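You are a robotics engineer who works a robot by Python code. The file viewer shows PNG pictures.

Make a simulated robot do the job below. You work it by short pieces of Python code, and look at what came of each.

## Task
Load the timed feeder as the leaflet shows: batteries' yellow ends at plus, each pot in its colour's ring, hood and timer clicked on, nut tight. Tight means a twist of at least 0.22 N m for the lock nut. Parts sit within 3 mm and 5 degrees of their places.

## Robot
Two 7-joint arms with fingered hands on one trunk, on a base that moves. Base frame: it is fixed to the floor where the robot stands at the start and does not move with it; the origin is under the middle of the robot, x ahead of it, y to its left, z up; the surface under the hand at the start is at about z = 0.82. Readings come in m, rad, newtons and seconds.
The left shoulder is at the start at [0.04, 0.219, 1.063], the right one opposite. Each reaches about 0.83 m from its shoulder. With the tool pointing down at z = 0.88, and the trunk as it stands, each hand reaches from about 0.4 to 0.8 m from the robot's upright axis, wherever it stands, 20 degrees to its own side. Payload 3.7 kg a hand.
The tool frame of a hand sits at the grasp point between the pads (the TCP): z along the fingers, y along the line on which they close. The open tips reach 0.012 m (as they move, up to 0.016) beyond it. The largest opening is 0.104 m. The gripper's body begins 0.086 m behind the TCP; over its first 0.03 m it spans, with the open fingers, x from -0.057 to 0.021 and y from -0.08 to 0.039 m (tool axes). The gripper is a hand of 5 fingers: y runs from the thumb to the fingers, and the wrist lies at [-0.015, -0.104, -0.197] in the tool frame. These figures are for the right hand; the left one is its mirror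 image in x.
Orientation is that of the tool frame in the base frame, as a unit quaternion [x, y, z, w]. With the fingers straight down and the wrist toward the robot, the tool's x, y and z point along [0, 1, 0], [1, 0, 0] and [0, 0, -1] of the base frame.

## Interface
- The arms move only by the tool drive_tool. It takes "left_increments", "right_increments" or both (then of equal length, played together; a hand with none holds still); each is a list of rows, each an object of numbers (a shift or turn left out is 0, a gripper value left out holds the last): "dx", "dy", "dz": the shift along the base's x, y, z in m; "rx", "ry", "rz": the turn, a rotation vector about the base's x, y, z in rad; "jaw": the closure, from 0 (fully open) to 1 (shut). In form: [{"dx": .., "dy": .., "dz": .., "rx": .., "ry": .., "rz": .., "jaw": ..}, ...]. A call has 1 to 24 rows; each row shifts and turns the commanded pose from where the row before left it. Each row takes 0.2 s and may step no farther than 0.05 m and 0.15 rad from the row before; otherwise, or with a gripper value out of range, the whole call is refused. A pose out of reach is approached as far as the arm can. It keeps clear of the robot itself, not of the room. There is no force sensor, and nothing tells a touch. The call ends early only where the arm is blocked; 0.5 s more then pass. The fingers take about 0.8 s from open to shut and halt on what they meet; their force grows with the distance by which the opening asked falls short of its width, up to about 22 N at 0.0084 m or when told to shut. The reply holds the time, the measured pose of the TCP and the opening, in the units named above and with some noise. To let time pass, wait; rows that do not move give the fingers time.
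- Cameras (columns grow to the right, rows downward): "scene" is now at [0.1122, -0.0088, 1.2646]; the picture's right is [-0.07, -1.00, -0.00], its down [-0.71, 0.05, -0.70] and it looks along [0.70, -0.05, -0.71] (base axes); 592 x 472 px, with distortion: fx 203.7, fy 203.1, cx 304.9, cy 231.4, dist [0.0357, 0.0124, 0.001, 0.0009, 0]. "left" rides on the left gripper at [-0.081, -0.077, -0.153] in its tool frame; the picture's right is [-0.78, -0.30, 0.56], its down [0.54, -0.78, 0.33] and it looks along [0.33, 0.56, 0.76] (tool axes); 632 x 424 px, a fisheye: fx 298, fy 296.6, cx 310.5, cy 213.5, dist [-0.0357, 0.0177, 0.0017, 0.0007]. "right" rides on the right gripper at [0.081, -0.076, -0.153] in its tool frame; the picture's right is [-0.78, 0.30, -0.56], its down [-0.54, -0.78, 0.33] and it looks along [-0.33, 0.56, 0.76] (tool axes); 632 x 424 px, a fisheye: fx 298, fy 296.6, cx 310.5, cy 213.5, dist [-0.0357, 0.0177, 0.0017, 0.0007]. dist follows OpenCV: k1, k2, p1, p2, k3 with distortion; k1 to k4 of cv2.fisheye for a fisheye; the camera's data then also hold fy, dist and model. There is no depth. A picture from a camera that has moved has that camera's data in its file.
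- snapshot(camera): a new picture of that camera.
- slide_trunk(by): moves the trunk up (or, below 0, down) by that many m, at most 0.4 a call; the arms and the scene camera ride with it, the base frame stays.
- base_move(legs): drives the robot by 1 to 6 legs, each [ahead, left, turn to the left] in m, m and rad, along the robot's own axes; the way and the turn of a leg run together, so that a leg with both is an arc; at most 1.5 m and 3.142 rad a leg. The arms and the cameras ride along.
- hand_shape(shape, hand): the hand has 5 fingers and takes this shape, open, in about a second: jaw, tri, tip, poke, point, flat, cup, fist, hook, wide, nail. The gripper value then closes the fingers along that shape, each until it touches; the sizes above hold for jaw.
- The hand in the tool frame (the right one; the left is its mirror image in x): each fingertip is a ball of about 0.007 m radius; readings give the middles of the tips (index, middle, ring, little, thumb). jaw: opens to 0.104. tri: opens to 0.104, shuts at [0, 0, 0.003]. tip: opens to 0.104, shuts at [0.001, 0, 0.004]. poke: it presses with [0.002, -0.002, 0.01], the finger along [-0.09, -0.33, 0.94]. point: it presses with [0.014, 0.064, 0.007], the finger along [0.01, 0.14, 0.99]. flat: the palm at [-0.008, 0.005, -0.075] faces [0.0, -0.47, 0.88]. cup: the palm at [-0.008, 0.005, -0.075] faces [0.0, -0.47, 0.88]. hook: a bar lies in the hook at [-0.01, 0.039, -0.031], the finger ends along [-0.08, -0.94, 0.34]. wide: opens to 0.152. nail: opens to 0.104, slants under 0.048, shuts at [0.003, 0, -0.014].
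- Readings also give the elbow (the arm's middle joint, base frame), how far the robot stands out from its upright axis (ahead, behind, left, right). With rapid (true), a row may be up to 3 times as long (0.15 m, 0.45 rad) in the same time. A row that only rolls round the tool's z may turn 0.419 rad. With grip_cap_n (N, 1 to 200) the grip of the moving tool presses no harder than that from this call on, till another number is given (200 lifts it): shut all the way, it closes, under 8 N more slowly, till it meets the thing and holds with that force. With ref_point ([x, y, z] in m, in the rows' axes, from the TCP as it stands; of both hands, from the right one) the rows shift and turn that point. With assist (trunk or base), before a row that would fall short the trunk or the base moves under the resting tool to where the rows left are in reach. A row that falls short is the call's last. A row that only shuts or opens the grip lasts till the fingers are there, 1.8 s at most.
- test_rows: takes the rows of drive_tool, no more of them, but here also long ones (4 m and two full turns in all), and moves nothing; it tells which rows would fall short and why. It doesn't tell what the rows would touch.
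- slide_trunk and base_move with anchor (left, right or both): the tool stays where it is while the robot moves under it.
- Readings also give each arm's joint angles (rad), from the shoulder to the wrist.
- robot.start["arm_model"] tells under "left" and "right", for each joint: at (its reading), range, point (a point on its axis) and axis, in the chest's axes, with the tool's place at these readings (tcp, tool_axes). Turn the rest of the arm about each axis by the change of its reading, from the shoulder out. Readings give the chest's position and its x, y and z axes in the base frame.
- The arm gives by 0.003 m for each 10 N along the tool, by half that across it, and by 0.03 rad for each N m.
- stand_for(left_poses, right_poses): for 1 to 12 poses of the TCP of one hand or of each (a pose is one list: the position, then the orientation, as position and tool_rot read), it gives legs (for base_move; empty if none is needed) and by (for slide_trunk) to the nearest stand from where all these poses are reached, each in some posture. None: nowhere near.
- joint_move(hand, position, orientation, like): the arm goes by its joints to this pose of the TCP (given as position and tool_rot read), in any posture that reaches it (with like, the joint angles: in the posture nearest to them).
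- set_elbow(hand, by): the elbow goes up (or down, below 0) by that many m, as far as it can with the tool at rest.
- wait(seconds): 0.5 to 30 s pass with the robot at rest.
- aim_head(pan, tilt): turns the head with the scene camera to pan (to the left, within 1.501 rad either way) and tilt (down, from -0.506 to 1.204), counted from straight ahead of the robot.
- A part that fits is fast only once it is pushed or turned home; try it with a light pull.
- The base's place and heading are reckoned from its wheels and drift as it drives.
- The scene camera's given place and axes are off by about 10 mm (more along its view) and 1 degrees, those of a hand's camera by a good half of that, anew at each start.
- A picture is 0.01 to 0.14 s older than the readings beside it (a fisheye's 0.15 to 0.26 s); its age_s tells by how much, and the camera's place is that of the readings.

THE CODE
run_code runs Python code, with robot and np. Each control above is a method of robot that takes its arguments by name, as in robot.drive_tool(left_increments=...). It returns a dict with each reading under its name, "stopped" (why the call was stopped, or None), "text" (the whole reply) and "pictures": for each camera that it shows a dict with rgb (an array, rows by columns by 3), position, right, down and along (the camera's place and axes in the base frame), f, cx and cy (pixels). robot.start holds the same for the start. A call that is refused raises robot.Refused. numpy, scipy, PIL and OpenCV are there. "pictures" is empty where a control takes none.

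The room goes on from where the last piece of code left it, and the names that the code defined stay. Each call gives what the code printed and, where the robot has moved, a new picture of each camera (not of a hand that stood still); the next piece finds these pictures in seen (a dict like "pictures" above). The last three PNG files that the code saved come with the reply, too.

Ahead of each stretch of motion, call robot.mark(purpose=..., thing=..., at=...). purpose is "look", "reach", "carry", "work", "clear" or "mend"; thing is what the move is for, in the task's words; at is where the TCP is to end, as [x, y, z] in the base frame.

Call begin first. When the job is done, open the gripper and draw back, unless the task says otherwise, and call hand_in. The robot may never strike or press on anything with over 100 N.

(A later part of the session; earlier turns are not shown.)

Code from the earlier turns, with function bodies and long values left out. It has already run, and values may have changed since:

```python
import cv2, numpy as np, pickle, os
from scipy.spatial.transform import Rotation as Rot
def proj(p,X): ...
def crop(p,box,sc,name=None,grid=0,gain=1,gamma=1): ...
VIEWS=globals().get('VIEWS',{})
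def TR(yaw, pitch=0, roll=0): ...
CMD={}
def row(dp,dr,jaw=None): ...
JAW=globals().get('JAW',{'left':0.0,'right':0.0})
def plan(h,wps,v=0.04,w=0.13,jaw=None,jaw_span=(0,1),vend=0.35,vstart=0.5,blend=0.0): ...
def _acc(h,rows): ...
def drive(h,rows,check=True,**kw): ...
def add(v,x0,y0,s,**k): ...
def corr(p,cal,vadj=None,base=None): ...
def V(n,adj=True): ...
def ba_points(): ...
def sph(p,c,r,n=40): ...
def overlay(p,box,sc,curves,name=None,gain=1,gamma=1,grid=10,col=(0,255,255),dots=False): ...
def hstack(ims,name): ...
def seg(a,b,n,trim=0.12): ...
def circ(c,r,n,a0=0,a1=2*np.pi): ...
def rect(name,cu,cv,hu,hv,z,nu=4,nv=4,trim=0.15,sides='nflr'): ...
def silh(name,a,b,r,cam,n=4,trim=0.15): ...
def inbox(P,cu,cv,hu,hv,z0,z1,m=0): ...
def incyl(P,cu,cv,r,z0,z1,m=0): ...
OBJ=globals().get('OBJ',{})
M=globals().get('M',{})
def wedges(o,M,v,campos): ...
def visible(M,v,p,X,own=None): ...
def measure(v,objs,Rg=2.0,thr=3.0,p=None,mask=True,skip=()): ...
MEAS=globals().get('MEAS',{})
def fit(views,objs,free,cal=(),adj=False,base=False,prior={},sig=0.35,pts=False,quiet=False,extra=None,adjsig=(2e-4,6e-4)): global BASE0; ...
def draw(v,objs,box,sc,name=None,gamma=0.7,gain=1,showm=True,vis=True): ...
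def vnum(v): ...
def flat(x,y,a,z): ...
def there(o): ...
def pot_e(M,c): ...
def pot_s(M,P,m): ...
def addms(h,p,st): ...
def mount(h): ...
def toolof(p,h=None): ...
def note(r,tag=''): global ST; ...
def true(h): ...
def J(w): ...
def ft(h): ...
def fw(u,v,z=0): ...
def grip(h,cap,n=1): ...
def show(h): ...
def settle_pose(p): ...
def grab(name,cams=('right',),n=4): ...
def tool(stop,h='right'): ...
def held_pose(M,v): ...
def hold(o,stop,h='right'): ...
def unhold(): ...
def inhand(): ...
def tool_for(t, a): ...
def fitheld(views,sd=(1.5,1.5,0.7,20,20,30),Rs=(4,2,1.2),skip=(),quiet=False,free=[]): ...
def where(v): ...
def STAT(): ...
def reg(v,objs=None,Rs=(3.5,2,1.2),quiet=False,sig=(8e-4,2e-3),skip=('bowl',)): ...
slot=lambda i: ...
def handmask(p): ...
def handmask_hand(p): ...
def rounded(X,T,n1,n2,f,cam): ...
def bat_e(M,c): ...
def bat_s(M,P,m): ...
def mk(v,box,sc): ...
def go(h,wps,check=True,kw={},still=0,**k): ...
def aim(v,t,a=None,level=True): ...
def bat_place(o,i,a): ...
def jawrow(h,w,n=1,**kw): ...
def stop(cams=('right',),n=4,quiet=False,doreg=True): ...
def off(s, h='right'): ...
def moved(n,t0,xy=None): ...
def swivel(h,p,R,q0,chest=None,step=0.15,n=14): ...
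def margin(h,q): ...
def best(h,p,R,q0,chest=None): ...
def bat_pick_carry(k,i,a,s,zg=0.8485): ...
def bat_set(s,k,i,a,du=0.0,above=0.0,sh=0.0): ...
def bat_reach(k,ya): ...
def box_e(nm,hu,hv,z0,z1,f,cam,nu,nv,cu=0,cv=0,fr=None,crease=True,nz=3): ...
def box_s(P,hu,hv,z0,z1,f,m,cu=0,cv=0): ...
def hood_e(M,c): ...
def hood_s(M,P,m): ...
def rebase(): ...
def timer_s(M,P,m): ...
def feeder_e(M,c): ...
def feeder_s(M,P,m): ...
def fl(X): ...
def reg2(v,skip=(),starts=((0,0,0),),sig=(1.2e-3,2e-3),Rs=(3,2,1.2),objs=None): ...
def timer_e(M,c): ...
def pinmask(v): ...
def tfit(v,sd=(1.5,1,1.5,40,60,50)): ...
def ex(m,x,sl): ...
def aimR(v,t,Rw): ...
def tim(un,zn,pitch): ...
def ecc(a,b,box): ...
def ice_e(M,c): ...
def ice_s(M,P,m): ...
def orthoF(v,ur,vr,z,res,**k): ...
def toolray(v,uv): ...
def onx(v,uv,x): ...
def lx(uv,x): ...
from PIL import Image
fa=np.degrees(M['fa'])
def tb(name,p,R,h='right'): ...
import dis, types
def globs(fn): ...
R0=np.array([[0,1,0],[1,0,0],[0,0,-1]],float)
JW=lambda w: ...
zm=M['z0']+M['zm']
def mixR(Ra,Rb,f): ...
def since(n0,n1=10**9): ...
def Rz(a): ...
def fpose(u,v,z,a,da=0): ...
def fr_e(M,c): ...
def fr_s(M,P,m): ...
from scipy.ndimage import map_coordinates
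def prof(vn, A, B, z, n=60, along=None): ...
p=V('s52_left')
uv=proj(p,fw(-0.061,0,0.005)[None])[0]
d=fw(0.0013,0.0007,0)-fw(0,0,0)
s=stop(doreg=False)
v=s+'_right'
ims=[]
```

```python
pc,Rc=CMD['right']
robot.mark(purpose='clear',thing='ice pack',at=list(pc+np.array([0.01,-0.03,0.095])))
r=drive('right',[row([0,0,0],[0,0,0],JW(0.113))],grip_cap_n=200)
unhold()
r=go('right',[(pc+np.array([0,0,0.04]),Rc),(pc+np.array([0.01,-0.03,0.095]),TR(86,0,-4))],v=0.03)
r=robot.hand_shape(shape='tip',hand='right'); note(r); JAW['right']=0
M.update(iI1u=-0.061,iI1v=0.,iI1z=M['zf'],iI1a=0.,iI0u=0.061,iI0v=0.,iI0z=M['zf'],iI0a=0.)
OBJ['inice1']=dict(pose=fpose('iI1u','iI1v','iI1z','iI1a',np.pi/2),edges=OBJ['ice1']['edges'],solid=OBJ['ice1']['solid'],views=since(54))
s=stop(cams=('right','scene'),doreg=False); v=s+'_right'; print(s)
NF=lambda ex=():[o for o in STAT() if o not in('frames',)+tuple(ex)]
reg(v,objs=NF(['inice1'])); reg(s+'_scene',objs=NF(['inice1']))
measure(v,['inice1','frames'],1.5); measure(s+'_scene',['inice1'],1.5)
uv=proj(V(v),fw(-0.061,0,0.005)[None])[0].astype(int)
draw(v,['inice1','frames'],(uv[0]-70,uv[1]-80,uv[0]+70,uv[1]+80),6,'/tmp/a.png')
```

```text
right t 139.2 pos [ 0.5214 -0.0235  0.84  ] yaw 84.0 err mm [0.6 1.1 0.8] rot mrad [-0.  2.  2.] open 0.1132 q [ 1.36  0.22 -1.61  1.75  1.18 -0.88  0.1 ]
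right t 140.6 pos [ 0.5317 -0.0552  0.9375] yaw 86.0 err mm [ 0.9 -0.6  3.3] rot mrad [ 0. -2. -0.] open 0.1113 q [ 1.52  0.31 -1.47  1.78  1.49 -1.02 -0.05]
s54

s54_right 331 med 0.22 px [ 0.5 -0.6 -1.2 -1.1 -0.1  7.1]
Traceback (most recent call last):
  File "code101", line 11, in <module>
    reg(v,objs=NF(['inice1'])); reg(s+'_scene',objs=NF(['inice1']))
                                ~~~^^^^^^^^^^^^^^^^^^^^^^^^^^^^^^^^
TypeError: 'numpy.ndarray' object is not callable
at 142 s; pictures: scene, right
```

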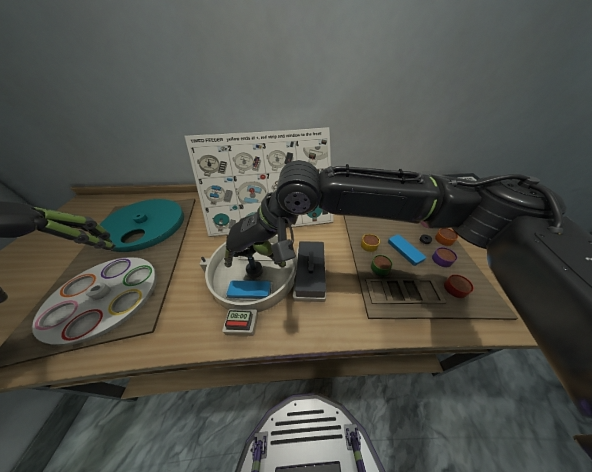

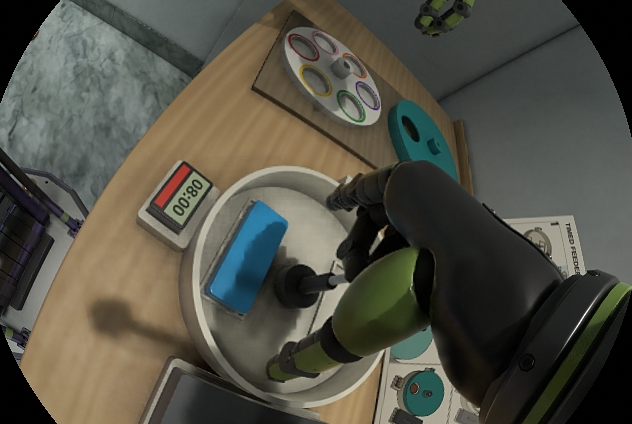

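```python
USED={}
for k_,f_ in list(globals().items()):
    if isinstance(f_,types.FunctionType) and f_.__globals__ is globals():
        for g_ in globs(f_): USED.setdefault(g_,[]).append(k_)
print({k_:v_[:4] for k_,v_ in USED.items() if k_ in globals() and not isinstance(globals()[k_],(types.FunctionType,types.ModuleType,type))})
import traceback
try: reg(s+'_scene',objs=NF(['inice1']))
except Exception: print(traceback.format_exc())
```

```text
{'robot': ['avg', 'test', 'drive', 'true'], 'R0': ['TR'], '_A': ['fk', 'ik', 'reach', 'wristc'], 'rng': ['reach', 'sols'], 'CMD': ['test', 'sync', 'plan', '_acc'], 'LAST': ['note'], 'LOG': ['note'], 'ST': ['meas', 'show', 'grab', 'ft'], 'JAW': ['plan', '_acc', 'grip', 'jawrow'], 'VADJ': ['grab', 'V', 'fit', 'tool'], 'VIEWS': ['grab', 'V', 'ba_points', 'measure'], 'OBS': ['add', 'ba_points', 'fit'], 'BASE0': ['V', 'fit'], 'CAL': ['V', 'fit'], 'tips': ['handmask'], 'OBJ': ['wedges', 'visible', 'measure', 'draw'], '_S': ['visible'], 'M': ['measure', 'fit', 'draw', 'fw'], 'PT': ['fit'], 'MEAS': ['fit', 'draw', 'reg', 'fitheld'], 'GONE': ['there', 'hold', 'bat_pick_carry'], 'MS': ['addms', 'mount'], '_TC': ['reg', 'held_pose', 'hold', 'fitheld'], 'HELD': ['held_pose', 'hold', 'inhand', 'aim'], 'HP': ['hold', 'fitheld', 'rebase', 'tfit'], 'SN': ['stop', 'bat_pick_carry'], 'PX': ['ex'], 'v': ['ex'], 'p': ['lx'], 'q': ['lx'], 'R': ['lx']}
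Traceback (most recent call last):
  File "code102", line 7, in <module>
    try: reg(s+'_scene',objs=NF(['inice1']))
         ~~~^^^^^^^^^^^^^^^^^^^^^^^^^^^^^^^^
  File "<string>", line 47, in reg
  File "<string>", line 61, in measure
  File "<string>", line 8, in handmask
TypeError: 'numpy.ndarray' object is not callable
at 142 s; pictures: none, as the robot has not moved
```

```python
dis.dis(handmask)
```

```text
BUILD_LIST               4
                LOAD_GLOBAL             15 (tips + NULL)
                LOAD_FAST                0 (p)
                LOAD_CONST               6 ('st')
                BINARY_SUBSCR
                LOAD_FAST                4 (h)
                CALL                     2
                GET_ITER
                LOAD_FAST_AND_CLEAR     12 (t)
                SWAP                     2
        L4:     BUILD_LIST               0
                SWAP                     2
                GET_ITER
        L5:     FOR_ITER                 7 (to L6)
                STORE_FAST_LOAD_FAST   202 (t, pal)
                LOAD_FAST               12 (t)
                LOAD_CONST              22 (0.012)
                BUILD_TUPLE              3
                LIST_APPEND              2
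                JUMP_BACKWARD            9 (to L5)
        L6:     END_FOR
                POP_TOP
        L7:     SWAP                     2
                STORE_FAST              12 (t)
                BINARY_OP                0 (+)
                LOAD_FAST                0 (p)
                LOAD_CONST               6 ('st')
                BINARY_SUBSCR
                LOAD_FAST                4 (h)
                LOAD_CONST              23 ('_fingertips')
                BINARY_OP                0 (+)
                BINARY_SUBSCR
                GET_ITER
                LOAD_FAST_AND_CLEAR     12 (t)
                SWAP                     2
        L8:     BUILD_LIST               0
                SWAP                     2
                GET_ITER
        L9:     FOR_ITER                71 (to L10)
                STORE_FAST_LOAD_FAST   197 (t, q)
                LOAD_FAST                6 (R)
                LOAD_ATTR               11 (apply + NULL|self)
                LOAD_GLOBAL              2 (np)
                LOAD_ATTR               13 (array + NULL|self)
                LOAD_FAST               12 (t)
                CALL                     1
                BUILD_LIST               0
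                LOAD_CONST              24 ((1, 0.9, 0))
                LIST_EXTEND              1
                BINARY_OP                5 (*)
                BUILD_LIST               0
                LOAD_CONST              25 ((0, 0, -0.05))
                LIST_EXTEND              1
                BINARY_OP                0 (+)
                CALL                     1
                BINARY_OP                0 (+)
                LOAD_FAST_LOAD_FAST     86 (q, R)
                LOAD_ATTR               11 (apply + NULL|self)
                LOAD_FAST               12 (t)
                CALL                     1
                BINARY_OP                0 (+)
                LOAD_CONST              22 (0.012)
                BUILD_TUPLE              3
                LIST_APPEND              2
                JUMP_BACKWARD           73 (to L9)
       L10:     END_FOR
                POP_TOP
       L11:     SWAP                     2
                STORE_FAST              12 (t)
                BINARY_OP                0 (+)
                STORE_FAST              13 (segs)

   9            LOAD_FAST               13 (segs)
                GET_ITER
       L12:     FOR_ITER               211 (to L17)
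                UNPACK_SEQUENCE          3
                STORE_FAST_STORE_FAST  239 (a, b)
                STORE_FAST              16 (r)

  10            LOAD_GLOBAL              2 (np)
                LOAD_ATTR               17 (linspace + NULL|self)
                LOAD_CONST              26 (0)
                LOAD_CONST               8 (1)
                LOAD_CONST              27 (14)
                CALL                     3
                GET_ITER
       L13:     FOR_ITER               178 (to L16)
                STORE_FAST              17 (s)

  11            LOAD_FAST_LOAD_FAST    239 (a, b)
                LOAD_FAST               14 (a)
                BINARY_OP               10 (-)
                LOAD_FAST               17 (s)
                BINARY_OP                5 (*)
                BINARY_OP                0 (+)
                STORE_FAST              18 (c)

  12            LOAD_GLOBAL             19 (camR + NULL)
                LOAD_FAST                0 (p)
                CALL                     1
                LOAD_FAST               18 (c)
                LOAD_FAST                0 (p)
                LOAD_CONST              28 ('position')
                BINARY_SUBSCR
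                BINARY_OP               10 (-)
                BINARY_OP                4 (@)
                STORE_FAST              19 (cc)

  13            LOAD_FAST               19 (cc)
                LOAD_CONST               2 (2)
                BINARY_SUBSCR
                LOAD_CONST              29 (0.08)
                COMPARE_OP              18 (bool(<))
                POP_JUMP_IF_TRUE        38 (to L14)
                LOAD_GLOBAL              2 (np)
                LOAD_ATTR               21 (hypot + NULL|self)
                LOAD_FAST               19 (cc)
                LOAD_CONST              26 (0)
                BINARY_SUBSCR
                LOAD_FAST               19 (cc)
                LOAD_CONST               8 (1)
                BINARY_SUBSCR
                CALL                     2
                LOAD_FAST               19 (cc)
                LOAD_CONST               2 (2)
                BINARY_SUBSCR
                BINARY_OP               11 (/)
                LOAD_CONST              30 (2.2)
                COMPARE_OP             148 (bool(>))
                POP_JUMP_IF_FALSE        2 (to L15)
       L14:     JUMP_BACKWARD           82 (to L13)

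  14   L15:     LOAD_GLOBAL             22 (cv2)
                LOAD_ATTR               25 (fillPoly + NULL|self)
                LOAD_FAST                3 (m)
                LOAD_GLOBAL              2 (np)
                LOAD_ATTR               27 (clip + NULL|self)
                LOAD_GLOBAL             29 (proj + NULL)
                LOAD_FAST                0 (p)
                LOAD_GLOBAL             31 (sph + NULL)
                LOAD_FAST                0 (p)
                LOAD_FAST               18 (c)
                LOAD_FAST               16 (r)
                LOAD_CONST              31 (16)
                CALL                     4
                CALL                     2
                LOAD_CONST              32 (-3000)
                LOAD_CONST              33 (3000)
                CALL                     3
                LOAD_ATTR               33 (astype + NULL|self)
                LOAD_GLOBAL              2 (np)
                LOAD_ATTR               34 (int32)
                CALL                     1
                BUILD_LIST               1
                LOAD_CONST               8 (1)
                CALL                     3
                POP_TOP
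                JUMP_BACKWARD          180 (to L13)

  10   L16:     END_FOR
                POP_TOP
                JUMP_BACKWARD          213 (to L12)

   9   L17:     END_FOR
                POP_TOP
                EXTENDED_ARG             1
                JUMP_BACKWARD          499 (to L1)

   5   L18:     END_FOR
                POP_TOP

  15            LOAD_FAST                3 (m)
                RETURN_VALUE

  16   L19:     LOAD_GLOBAL             37 (handmask_hand + NULL)
                LOAD_FAST                0 (p)
                CALL                     1
                RETURN_VALUE

  --   L20:     SWAP                     2
                POP_TOP

   8            SWAP                     2
                STORE_FAST              12 (t)
                RERAISE                  0

  --   L21:     SWAP                     2
                POP_TOP

   8            SWAP                     2
                STORE_FAST              12 (t)
                RERAISE                  0
ExceptionTable:
  L4 to L7 -> L20 [4]
  L8 to L11 -> L21 [4]
at 142 s; pictures: none, as the robot has not moved
```

```python
def tips(st,h): return np.array(st[h+'_position'])+Rot.from_quat(st[h+'_tool_rot']).apply(np.array(st[h+'_fingertips']))
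_KEEP={k_:f_ for k_,f_ in globals().items() if isinstance(f_,types.FunctionType) and k_ in USED}
_KEEP['R0']=R0
def guard():
    for k_,f_ in _KEEP.items():
        if type(globals()[k_]) is not type(f_): print('restored',k_); globals()[k_]=f_
print(sorted(_KEEP))
reg(s+'_scene',objs=NF(['inice1']))
measure(v,['inice1'],1.5); measure(s+'_scene',['inice1'],1.5)
fit([v,s+'_scene'],['inice1'],['iI1u','iI1v','iI1z','iI1a'])
uv=proj(V(v),fw(-0.061,0,0.005)[None])[0].astype(int)
draw(v,['inice1','frames'],(uv[0]-60,uv[1]-70,uv[0]+110,uv[1]+70),7,'/tmp/a.png')
crop(V(v),(uv[0]-60,uv[1]-70,uv[0]+110,uv[1]+70),7,'/tmp/b.png',gamma=0.7);
```

```text
['J', 'R0', 'Rz', 'STAT', 'TR', 'V', '_acc', '_rod', 'addms', 'aim', 'avg', 'bat_e', 'bat_place', 'bat_s', 'best', 'box_e', 'box_s', 'camR', 'circ', 'corr', 'crop', 'draw', 'drive', 'fit', 'fitheld', 'fk', 'fl', 'flat', 'ft', 'fw', 'gaussian_filter1d', 'go', 'grab', 'grip', 'handmask', 'handmask_hand', 'held_pose', 'hold', 'ik', 'inbox', 'incyl', 'inhand', 'least_squares', 'map_coordinates', 'margin', 'meas', 'measure', 'mount', 'note', 'off', 'ortho', 'plan', 'proj', 'ray', 'rect', 'reg', 'rounded', 'row', 'save', 'seg', 'settle_pose', 'show', 'silh', 'slot', 'sph', 'stop', 'swivel', 'tips', 'tool', 'tool_for', 'toolof', 'toolray', 'tri', 'unhold', 'visible', 'vnum', 'wedges', 'where', 'yawof']

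s54_scene 594 med 0.14 px [-0.9 -1.4  0.1  1.  -0.   2.6]
iI1u -61.0(20.0), iI1v 0.0(20.0), iI1z -0.6(20.0), iI1a 0.0(20.0)
at 142 s; pictures: a.png, b.png
```

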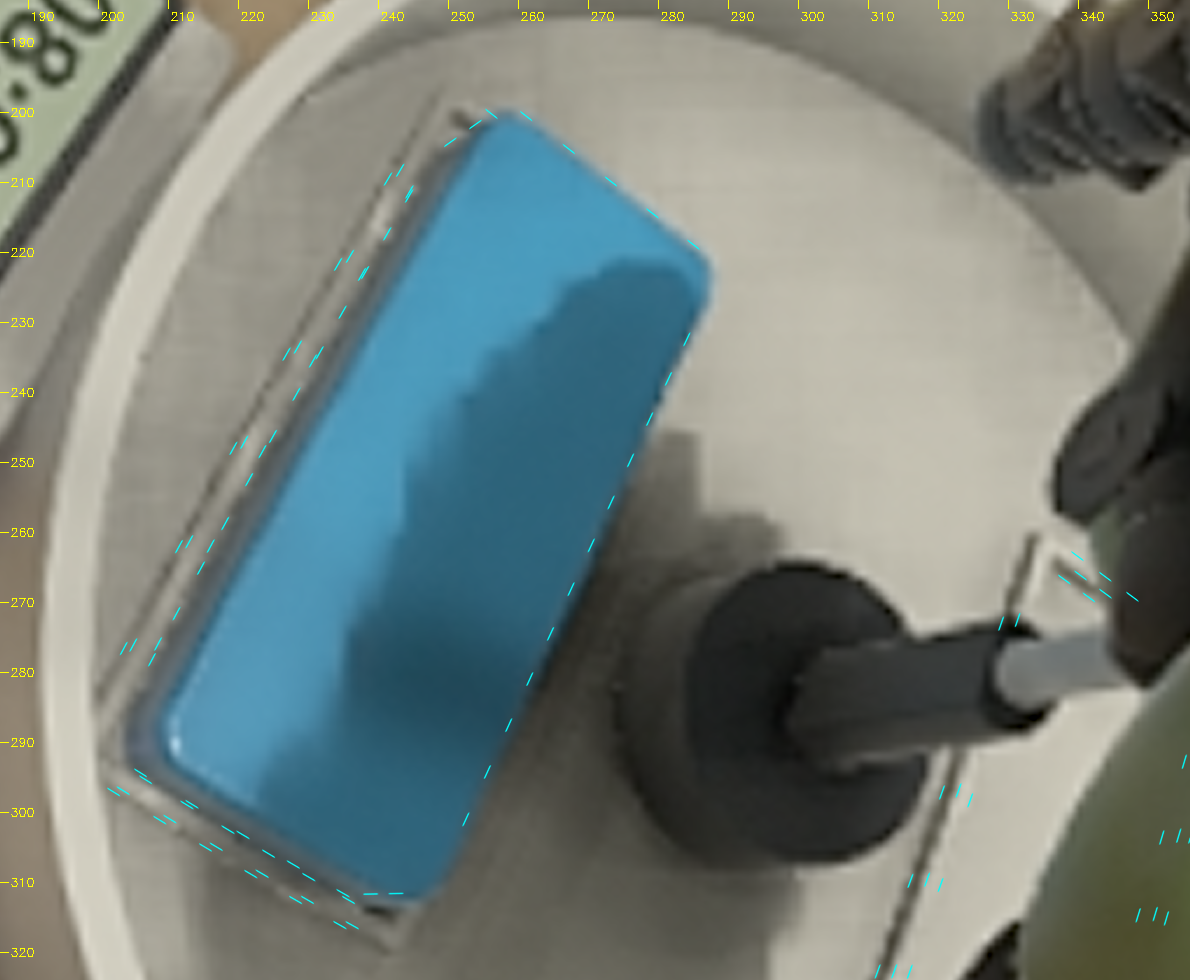

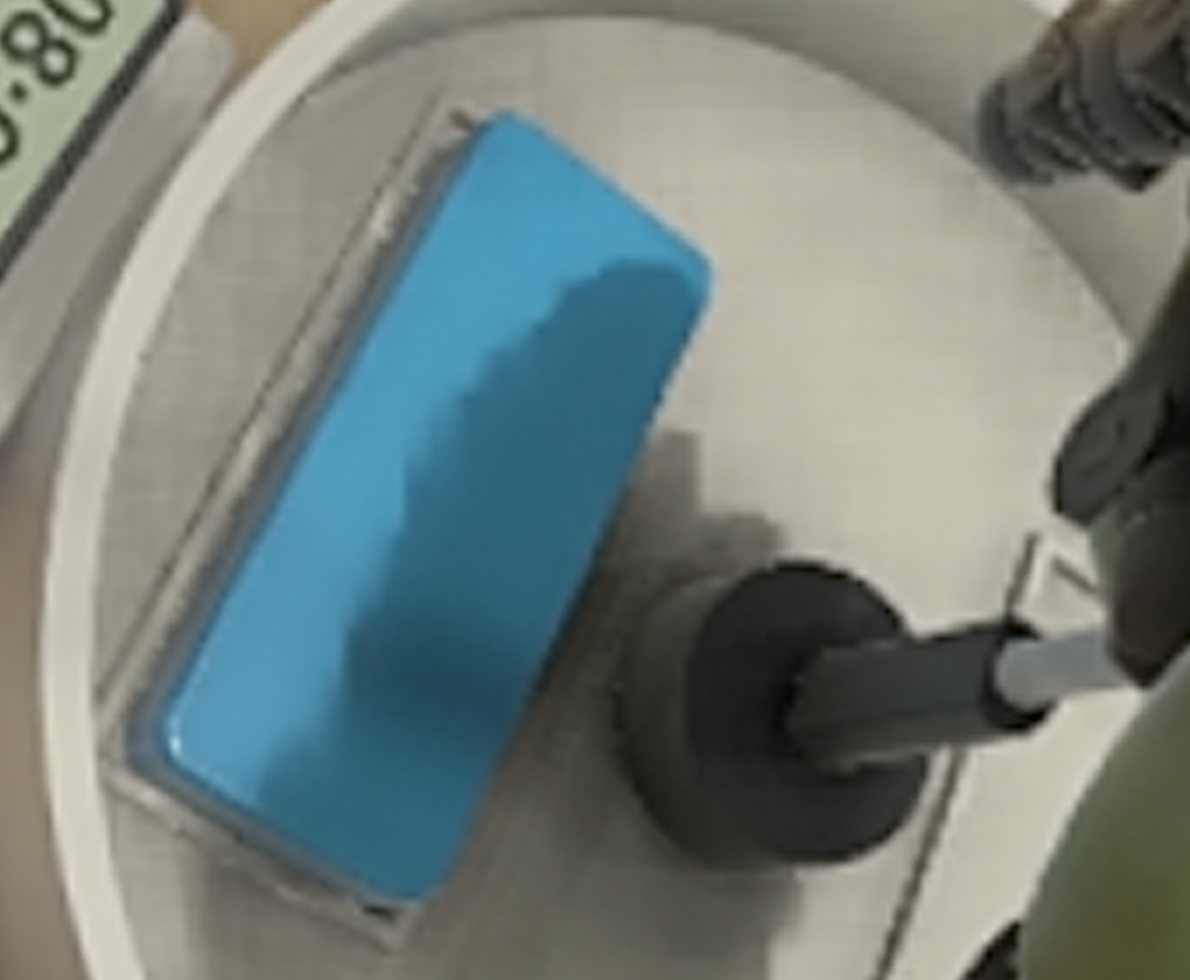

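```python
def mm(vs,objs,Rg=1.5,**k):
    for v_ in vs: MEAS[v_]=measure(v_,objs,Rg,**k)
mm(['s54_right','s54_scene'],['inice1'])
fit(['s54_right','s54_scene'],['inice1'],['iI1u','iI1v','iI1z','iI1a'])
# clearance model for the far pack
def caps(w):
    ty=w/2+5.5
    k=(ty-29)
    idx=[((1,ty,4),7),((3,38+0.8*k,-7),7.5),((7,41+0.3*k,-35),8),((10,30,-80),11)]
    th=[((0,-ty,2.5),7),((1,-ty-10+0.15*k,-17),9.5),((4,-43-0.45*k,-51),12),((6,-37-0.2*k,-75),18),((6,-31,-104),16)]
    P=[];Rr=[];N=[]
    for nm,ch in(('i',idx),('t',th)):
        for (a_,ra),(b_,rb) in zip(ch[:-1],ch[1:]):
            for t_ in np.linspace(0,1,8): P.append(np.array(a_)*(1-t_)+np.array(b_)*t_);Rr.append(ra*(1-t_)+rb*t_);N.append(nm)
    return np.array(P),np.array(Rr),np.array(N)
def dcyl(rad,z,r0,r1,z1):
    dr=np.maximum(np.maximum(r0-rad,rad-r1),0); dz=np.maximum(z-z1,0); return np.hypot(dr,dz)
def clear_(d,pitch,roll,w,zt=10.5):
    P,Rr,N=caps(w); R_=TR(0,pitch,roll)
    X=R_.apply(P-[0,0,3])+[61,d,zt]; rad=np.hypot(X[:,0],X[:,1])
    return [round(float((dcyl(rad,X[:,2],*c)-Rr).min()),1) for c in((109.5,116,40),(0,21.8,16),(0,8.3,60),(0,5,100))]
for d_ in (0,10,15,20,25):
    for pi_ in (0,-4):
        for ro in (0,-10,-20):
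            print(d_,pi_,ro,clear_(d_,pi_,ro,41.6),clear_(d_,pi_,ro,48))
```

```text
iI1u -61.0(0.2), iI1v -0.9(0.2), iI1z 0.5(0.4), iI1a 1.1(3.1)
s54_right 38 med 0.20 px 
s54_scene 25 med 0.14 px 
0 0 0 [1.5, 0.9, 0.2, 2.3] [0.1, -1.7, -1.3, 1.2]
0 0 -10 [0.7, 0.8, 3.4, 6.4] [-0.4, -1.7, 2.0, 5.2]
0 0 -20 [-0.5, 0.6, 7.2, 10.5] [-1.7, -1.8, 5.1, 8.4]
0 -4 0 [4.1, -1.1, -4.1, -2.9] [2.5, -3.5, -5.5, -3.5]
0 -4 -10 [3.3, -1.2, -0.2, 3.1] [2.0, -3.6, -1.3, 2.0]
0 -4 -20 [2.1, -1.3, 4.8, 8.1] [1.0, -3.8, 3.0, 6.3]
10 0 0 [0.5, 2.3, 4.1, 6.3] [-0.9, 0.0, 2.9, 5.6]
10 0 -10 [-0.8, 2.8, 9.7, 13.0] [-1.9, 0.5, 8.1, 11.4]
10 0 -20 [-2.7, 3.2, 12.3, 15.6] [-3.9, 0.9, 10.2, 13.5]
10 -4 0 [3.1, 0.5, 0.7, 2.0] [1.5, -1.9, -0.3, 1.5]
10 -4 -10 [1.7, 1.0, 7.3, 10.6] [0.4, -1.4, 6.1, 9.4]
10 -4 -20 [-0.1, 1.3, 10.7, 14.0] [-1.1, -1.0, 8.5, 11.8]
15 0 0 [-0.4, 4.1, 7.3, 9.3] [-1.8, 1.9, 6.1, 8.8]
15 0 -10 [-1.9, 4.8, 13.2, 16.5] [-3.0, 2.7, 11.3, 14.6]
15 0 -20 [-4.2, 5.5, 15.5, 18.8] [-5.3, 3.3, 13.6, 16.9]
15 -4 0 [2.2, 2.2, 4.3, 5.4] [0.6, 0.1, 3.4, 5.0]
15 -4 -10 [0.5, 3.0, 11.2, 14.5] [-0.8, 0.8, 9.8, 13.1]
15 -4 -20 [-1.5, 3.7, 13.9, 17.2] [-2.5, 1.5, 12.0, 15.3]
20 0 0 [-1.6, 6.5, 10.9, 12.8] [-2.9, 4.4, 9.9, 12.3]
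20 0 -10 [-3.1, 7.5, 16.7, 20.0] [-4.3, 5.4, 14.8, 18.1]
20 0 -20 [-5.8, 8.4, 19.1, 22.4] [-6.9, 6.3, 17.4, 20.7]
20 -4 0 [1.1, 4.6, 8.3, 9.3] [-0.5, 2.7, 7.6, 8.9]
20 -4 -10 [-0.9, 5.7, 15.2, 18.5] [-2.1, 3.7, 13.6, 16.9]
20 -4 -20 [-3.0, 6.6, 17.6, 20.9] [-4.1, 4.6, 15.8, 19.1]
25 0 0 [-2.9, 9.3, 14.9, 16.5] [-4.3, 7.4, 14.0, 16.1]
25 0 -10 [-4.6, 10.5, 20.4, 23.7] [-5.9, 8.6, 18.7, 22.0]
25 0 -20 [-7.6, 11.7, 23.0, 26.3] [-7.7, 9.7, 21.4, 24.7]
25 -4 0 [-0.3, 7.6, 12.6, 13.5] [-1.9, 5.7, 12.0, 13.1]
25 -4 -10 [-2.4, 8.8, 19.2, 22.5] [-3.6, 7.0, 17.6, 20.9]
25 -4 -20 [-4.6, 10.0, 21.5, 24.8] [-5.9, 8.1, 19.9, 23.2]
at 142 s; pictures: none, as the robot has not moved
```

```python
res=[]
for d_ in range(8,27,2):
    for pi_ in range(-8,1,1):
        for ro in range(-10,16,5):
            c_=clear_(d_,pi_,ro,48,zt=12.5); res.append((min(c_[0],c_[1],c_[2]-2,c_[3]-2),d_,pi_,ro,c_))
res.sort(reverse=True)
for x_ in res[:8]: print(x_)
for x_ in [x_ for x_ in res if x_[1]<=16][:4]: print(x_)
for yw in (-65,115):
    tb('ice0',(0.64,-0.465,0.84) if yw<0 else (0.61,-0.478,0.84),TR(yw,-5,0))
tb('far',fw(0.061,0.018,0.014),TR(fa,-5,0))
tb('far up',fw(0.061,0.018,0.13),TR(fa,-5,0))
print(ST['right_joint angles'])
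```

```text
(1.6, 20, -8, 0, [1.6, 1.8, 5.9, 6.3])
(1.3, 18, -7, 0, [1.6, 1.3, 4.6, 5.1])
(1.1, 22, -7, 5, [1.2, 3.0, 4.3, 3.1])
(1.1, 20, -7, 0, [1.1, 2.3, 6.3, 6.9])
(1.1, 18, -6, 0, [1.1, 1.8, 5.0, 5.8])
(1.1, 18, -8, -5, [1.5, 1.1, 7.9, 10.1])
(1.1, 16, -5, 0, [1.1, 1.2, 3.9, 5.0])
(1.0, 24, -8, 5, [1.0, 3.8, 5.5, 4.2])
(1.1, 16, -5, 0, [1.1, 1.2, 3.9, 5.0])
(1.0, 16, -6, -5, [1.0, 1.0, 7.0, 9.6])
(0.9, 16, -7, -10, [0.9, 0.9, 9.4, 12.7])
(0.7, 16, -6, 0, [1.6, 0.7, 3.3, 4.2])
ice0 [ 0.64  -0.465  0.84 ] ('margin 0.42 (j6)', [1.69, 0.76, -2.06, 1.76, 0.97, -1.58, 2.24], 'elbow z 1.145', 'ok z', array([1.008, 1.209]))
ice0 [ 0.61  -0.478  0.84 ] ('margin 0.42 (j6)', [1.49, 0.84, -1.8, 0.95, 2.38, -1.59, -2.0], 'elbow z 1.103', 'ok z', array([1.005, 1.148]))
far [ 0.647 -0.018  0.841] ('margin 0.28 (j2)', [1.31, -0.12, -1.58, 1.32, 0.58, -1.52, 1.58], 'elbow z 1.045', 'ok z', array([0.921, 1.2  ]))
far up [ 0.647 -0.018  0.957] ('margin 0.29 (j2)', [1.65, -0.11, -1.6, 1.37, 0.93, -1.55, 1.59], 'elbow z 1.151', 'ok z', array([0.991, 1.292]))
[1.515, 0.309, -1.471, 1.78, 1.491, -1.016, -0.047]
at 142 s; pictures: none, as the robot has not moved
```

```python
a0=np.degrees(M['I0a'])-90; Rg0=TR(a0,-5,0)
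c0=np.array([M['I0x'],M['I0y'],zm+0.011])+0.018*np.array([np.cos(M['I0a']),np.sin(M['I0a']),0])
pg=c0-Rg0.apply([0.0005,0,0.00325])-np.array([0.0005,0.0013,0.001])
print(pg)
wps=[(np.array([0.575,-0.20,0.96]),TR(35)),(np.array([0.63,-0.40,0.955]),TR(-35,-3)),(pg+np.array([0,0,0.06]),Rg0),(pg,Rg0)]
rows=plan('right',wps,v=0.035,w=0.135,jaw=J(0.058),jaw_span=(0.3,0.7),vend=0.25)
print(len(rows))
robot.mark(purpose='reach',thing='ice pack',at=list(pg))
r=go('right',wps,v=0.035,w=0.135,jaw=J(0.058),jaw_span=(0.3,0.7),vend=0.25,still=2)
ft('right')
s=stop(doreg=False); v=s+'_right'; reg(v,objs=NF()); print(s,off(s))
mm([v],['ice0'])
draw(v,['ice0','yel','pur','ora'],(150,100,450,400),3,'/tmp/a.png')
```

```text
[ 0.64143048 -0.46428271  0.84224852]
23
right t 146.8 pos [ 0.6414 -0.4645  0.8442] yaw -64.7 err mm [-0.  -0.2  2. ] rot mrad [-2.  5.  7.] open 0.0569 q [ 1.41  0.81 -1.65  1.76  0.79 -1.78  2.08]
tips [[-0.5, 36.2, 3.8], [-9.1, -3.8, -46.7], [-25.1, -6.8, -55.0], [-36.5, -8.0, -61.9], [-0.1, -37.1, 2.5]]

s55_right 122 med 0.24 px [ 0.2  0.6  0.5 -0.1  0.  -2.6]
s55 [-1.92322534e-05  2.73154022e-04  2.94379909e-03]
at 147 s; pictures: scene, right, a.png
```

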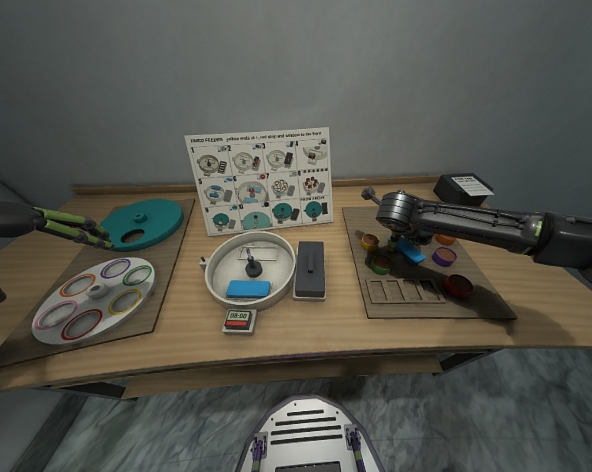

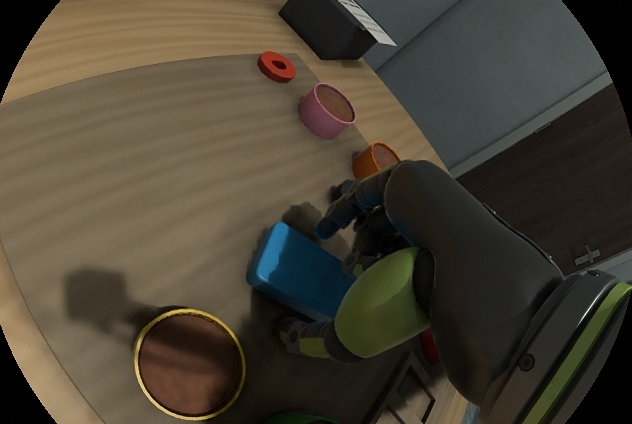

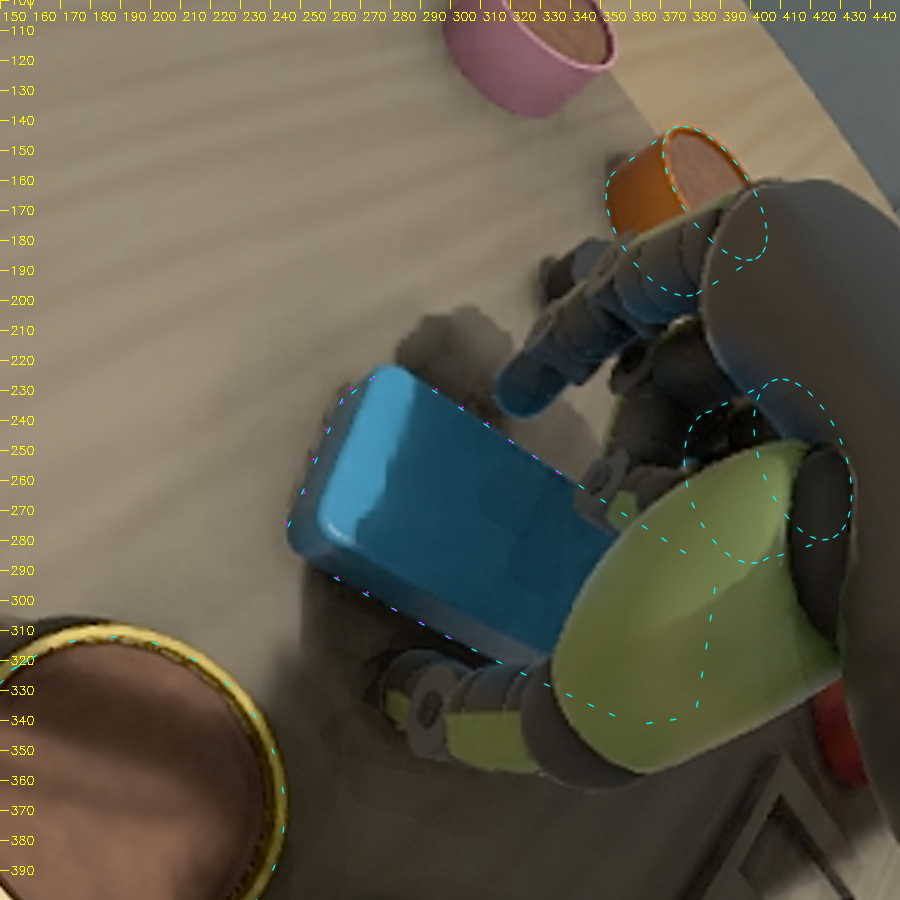

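```python
r=drive('right',[row([0.0005,0.001,-0.002],[0,0,0],J(0.05))])
r=grip('right',14)
ft('right')
sA=stop(doreg=False); reg(sA+'_right',objs=NF(['ice0'])); print(off(sA))
robot.mark(purpose='carry',thing='ice pack',at=list(fw(0.061,0.018,0.014)))
pc,Rc=CMD['right']
r=go('right',[(pc+np.array([0,0,0.035]),Rc)],v=0.014,still=2)
hold('ice0',sA)
sB=stop(doreg=False); reg(sB+'_right',objs=NF()); 
fitheld([sA+'_right'],sd=(1.5,1.5,0.7,20,20,30))
fitheld([sB+'_right'],sd=(1.5,1.5,1,30,60,30)); where(sB+'_right')
a=draw(sA+'_right',['held'],(220,180,400,360),4);b=draw(sB+'_right',['held'],(220,180,400,360),4)
hstack([a,b],'/tmp/a.png')
```

```text
right t 147.5 pos [ 0.6416 -0.4613  0.845 ] yaw -64.7 err mm [-0.3  2.   4.8] rot mrad [2. 6. 7.] open 0.042 q [ 1.41  0.81 -1.65  1.76  0.79 -1.78  2.08]
right t 148.9 pos [ 0.6416 -0.461   0.8452] yaw -64.6 err mm [-0.3  2.3  5. ] rot mrad [-0.  5.  9.] open 0.0378 q [ 1.41  0.81 -1.65  1.76  0.79 -1.78  2.08]
tips [[0.8, 24.8, 5.0], [-8.9, -4.4, -51.8], [-25.0, -6.9, -59.8], [-35.8, -6.9, -66.7], [0.3, -26.5, 3.1]]
tips [[0.8, 24.8, 5.0], [-8.9, -4.4, -51.8], [-25.0, -6.9, -59.8], [-35.8, -6.9, -66.7], [0.3, -26.5, 3.1]]

s56_right 105 med 0.29 px [ 0.5 -0.5 -0.4  2.8 -0.4 -1.7]
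[-0.0002729   0.00146117  0.00402973]
right t 150.2 pos [ 0.6416 -0.4631  0.8772] yaw -64.8 err mm [-0.3  0.2  2. ] rot mrad [-6.  4.  5.] open 0.0367 q [ 1.46  0.82 -1.61  1.78  0.83 -1.84  2.04]
in hand [-17.7   0.   15.4]

s57_right 119 med 0.23 px [ 0.4 -0.2 -0.6  3.4 -1.2  0.9]
hx 0.7(0.3), hy -1.3(0.4), hz 0.0(0.6), hrx 1.3(17.3), hry 7.5(15.9), hrz -16.5(10.4)
s56_right 16 med 0.09 px 
hx 0.6(0.4), hy -1.4(0.5), hz 0.4(0.8), hrx -4.7(22.8), hry 34.6(22.7), hrz 6.3(11.3)
s57_right 16 med 0.09 px 
held in feeder frame mm [  84.6 -434.9   33.3] yaw,pitch,roll deg [30.29 -2.03 -0.51]
at 150 s; pictures: scene, right, a.png
```

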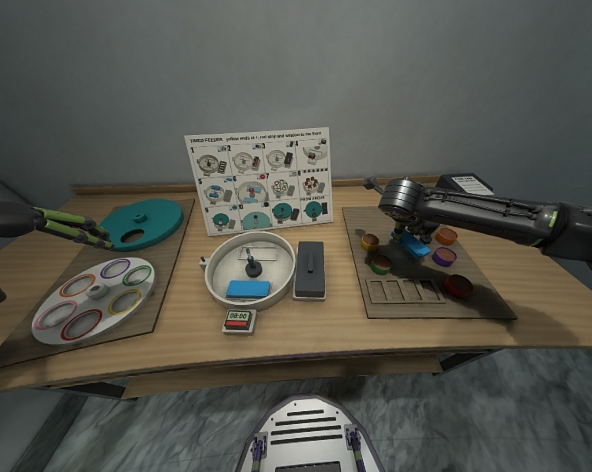

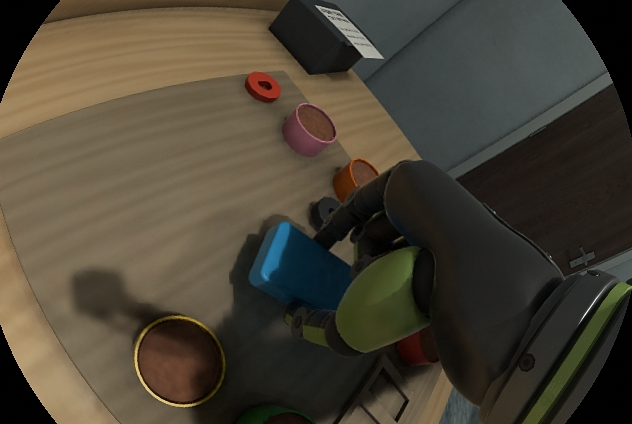

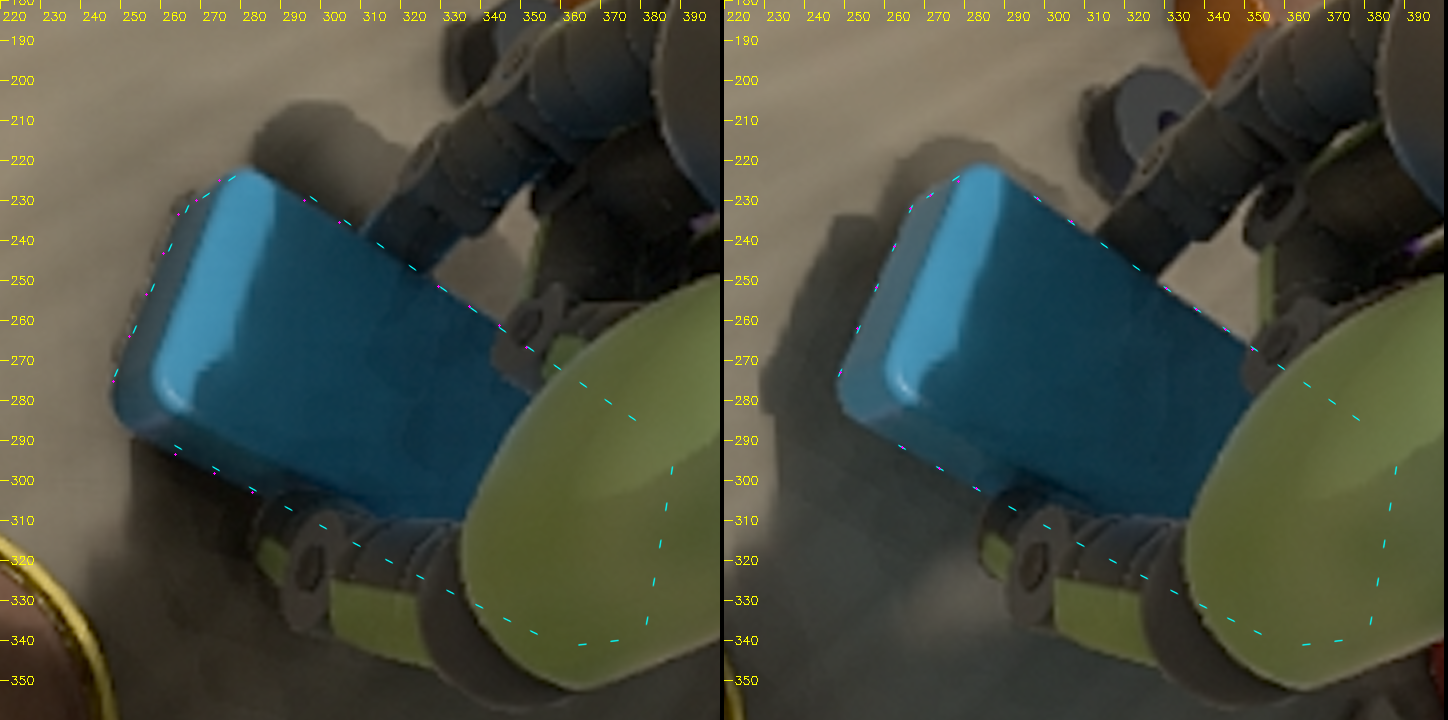

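```python
rebase()
pt,Rt=tool_for(fw(0.061,0,0.016),M['fa']+np.pi/2)
Rt=TR(fa,-5,0); t_,Rh=inhand(); pt=fw(0.061,0,0.016)-Rt.apply(t_)-np.array([0.0,0.001,0.0015])
print(pt,fl(pt)*1000)
pc,Rc=CMD['right']
wps=[(np.array([0.645,-0.44,0.93]),mixR(Rc,Rt,0.08)),(np.array([0.65,-0.25,0.96]),mixR(Rc,Rt,0.6)),(pt+np.array([0.003,-0.03,0.105]),Rt),(pt+np.array([0.001,0,0.075]),Rt),(pt,Rt)]
r=go('right',wps,v=0.035,w=0.11,vend=0.3,still=2)
s=stop(doreg=False); v=s+'_right'; reg(v,objs=NF())
fitheld([v],sd=(1.5,1.5,1,30,60,30)); where(v)
draw(v,['held','frames','inice1'],(150,130,420,424),4,'/tmp/a.png')
```

```text
[ 0.64712497 -0.01939418  0.85736063] [61.07915626 16.15771428 30.36062924]
right t 154.4 pos [ 0.6481 -0.0194  0.8587] yaw -5.3 err mm [ 1.  -0.   1.3] rot mrad [-2. -3.  5.] open 0.0364 q [ 1.41 -0.12 -1.63  1.34  0.69 -1.51  1.62]

s58_right 115 med 0.18 px [-0.9  0.6 -0.3  0.9  2.1 -0.9]
hx 0.7(0.4), hy -0.0(0.5), hz 0.1(0.8), hrx 4.3(21.4), hry 39.7(21.8), hrz -2.1(11.2)
s58_right 16 med 0.09 px 
held in feeder frame mm [60.6  0.5 15. ] yaw,pitch,roll deg [89.93 -4.39 -0.27]
at 154 s; pictures: scene, right, a.png
```

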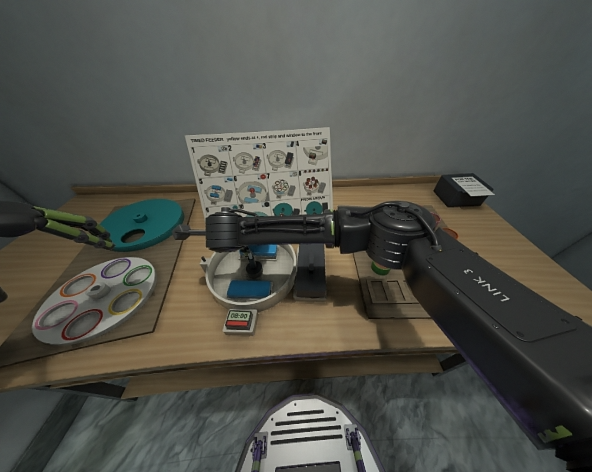

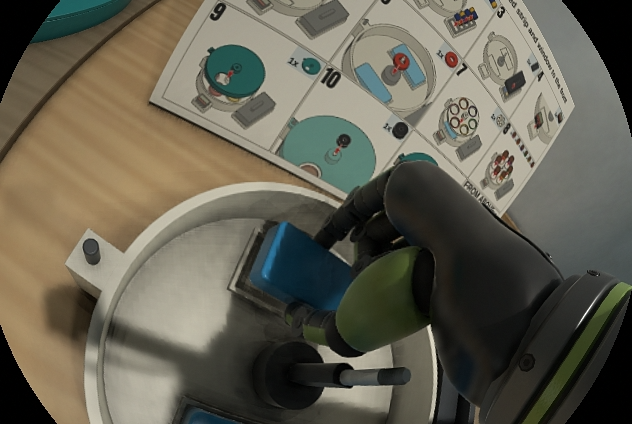

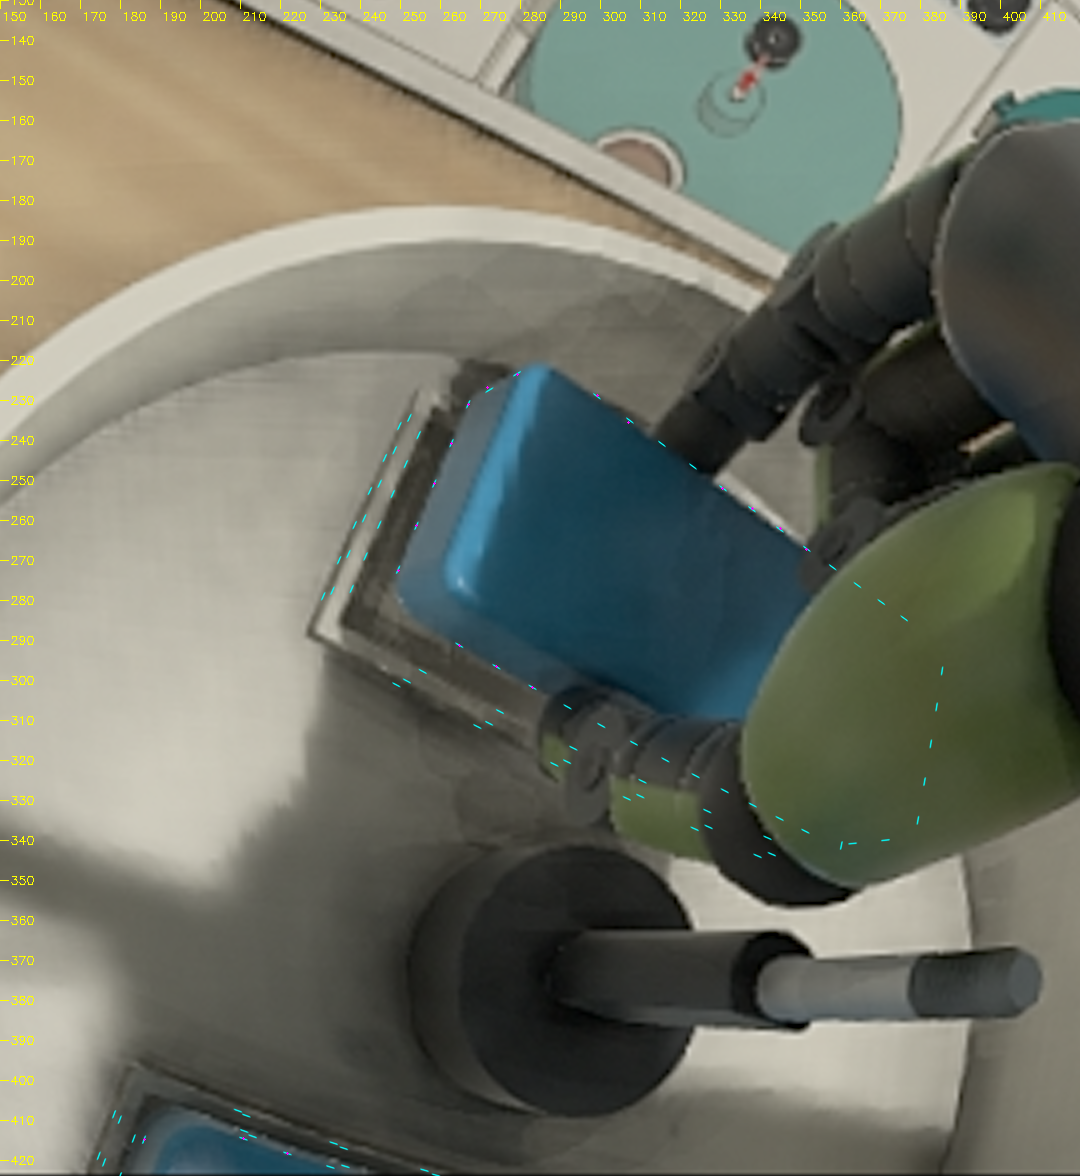

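```python
pc,Rc=CMD['right']
d=fw(0.0004,0.0,0)-fw(0,0,0)
r=go('right',[(pc+d+np.array([0,0,-0.0128]),Rc)],v=0.004,still=2)
ft('right')
s=stop(doreg=False); v=s+'_right'; reg(v,objs=NF())
fitheld([v],sd=(1.5,1.5,1,30,60,30)); where(v)
draw(v,['held','frames'],(220,190,380,350),6,'/tmp/a.png',gamma=0.6)
crop(V(v),(220,190,380,350),6,'/tmp/b.png',gamma=0.55);
```

```text
right t 155.8 pos [ 0.6487 -0.0206  0.8478] yaw -5.3 err mm [ 1.2 -1.2  3.2] rot mrad [-3. -2.  4.] open 0.0364 q [ 1.39 -0.12 -1.65  1.33  0.67 -1.49  1.62]
tips [[0.3, 25.3, 4.2], [-9.1, -3.8, -58.3], [-25.0, -4.2, -64.7], [-36.2, -5.8, -70.7], [-1.1, -26.6, 2.9]]

s59_right 98 med 0.19 px [-0.7  0.4 -0.6  2.4  1.5 -0.4]
hx -0.6(0.5), hy 0.6(0.5), hz -0.6(0.8), hrx -1.0(24.2), hry -9.4(26.3), hrz -32.9(12.4)
s59_right 16 med 0.20 px 
held in feeder frame mm [62.2 -1.5  4. ] yaw,pitch,roll deg [91.42 -1.5  -0.58]
at 156 s; pictures: scene, right, a.png, b.png
```

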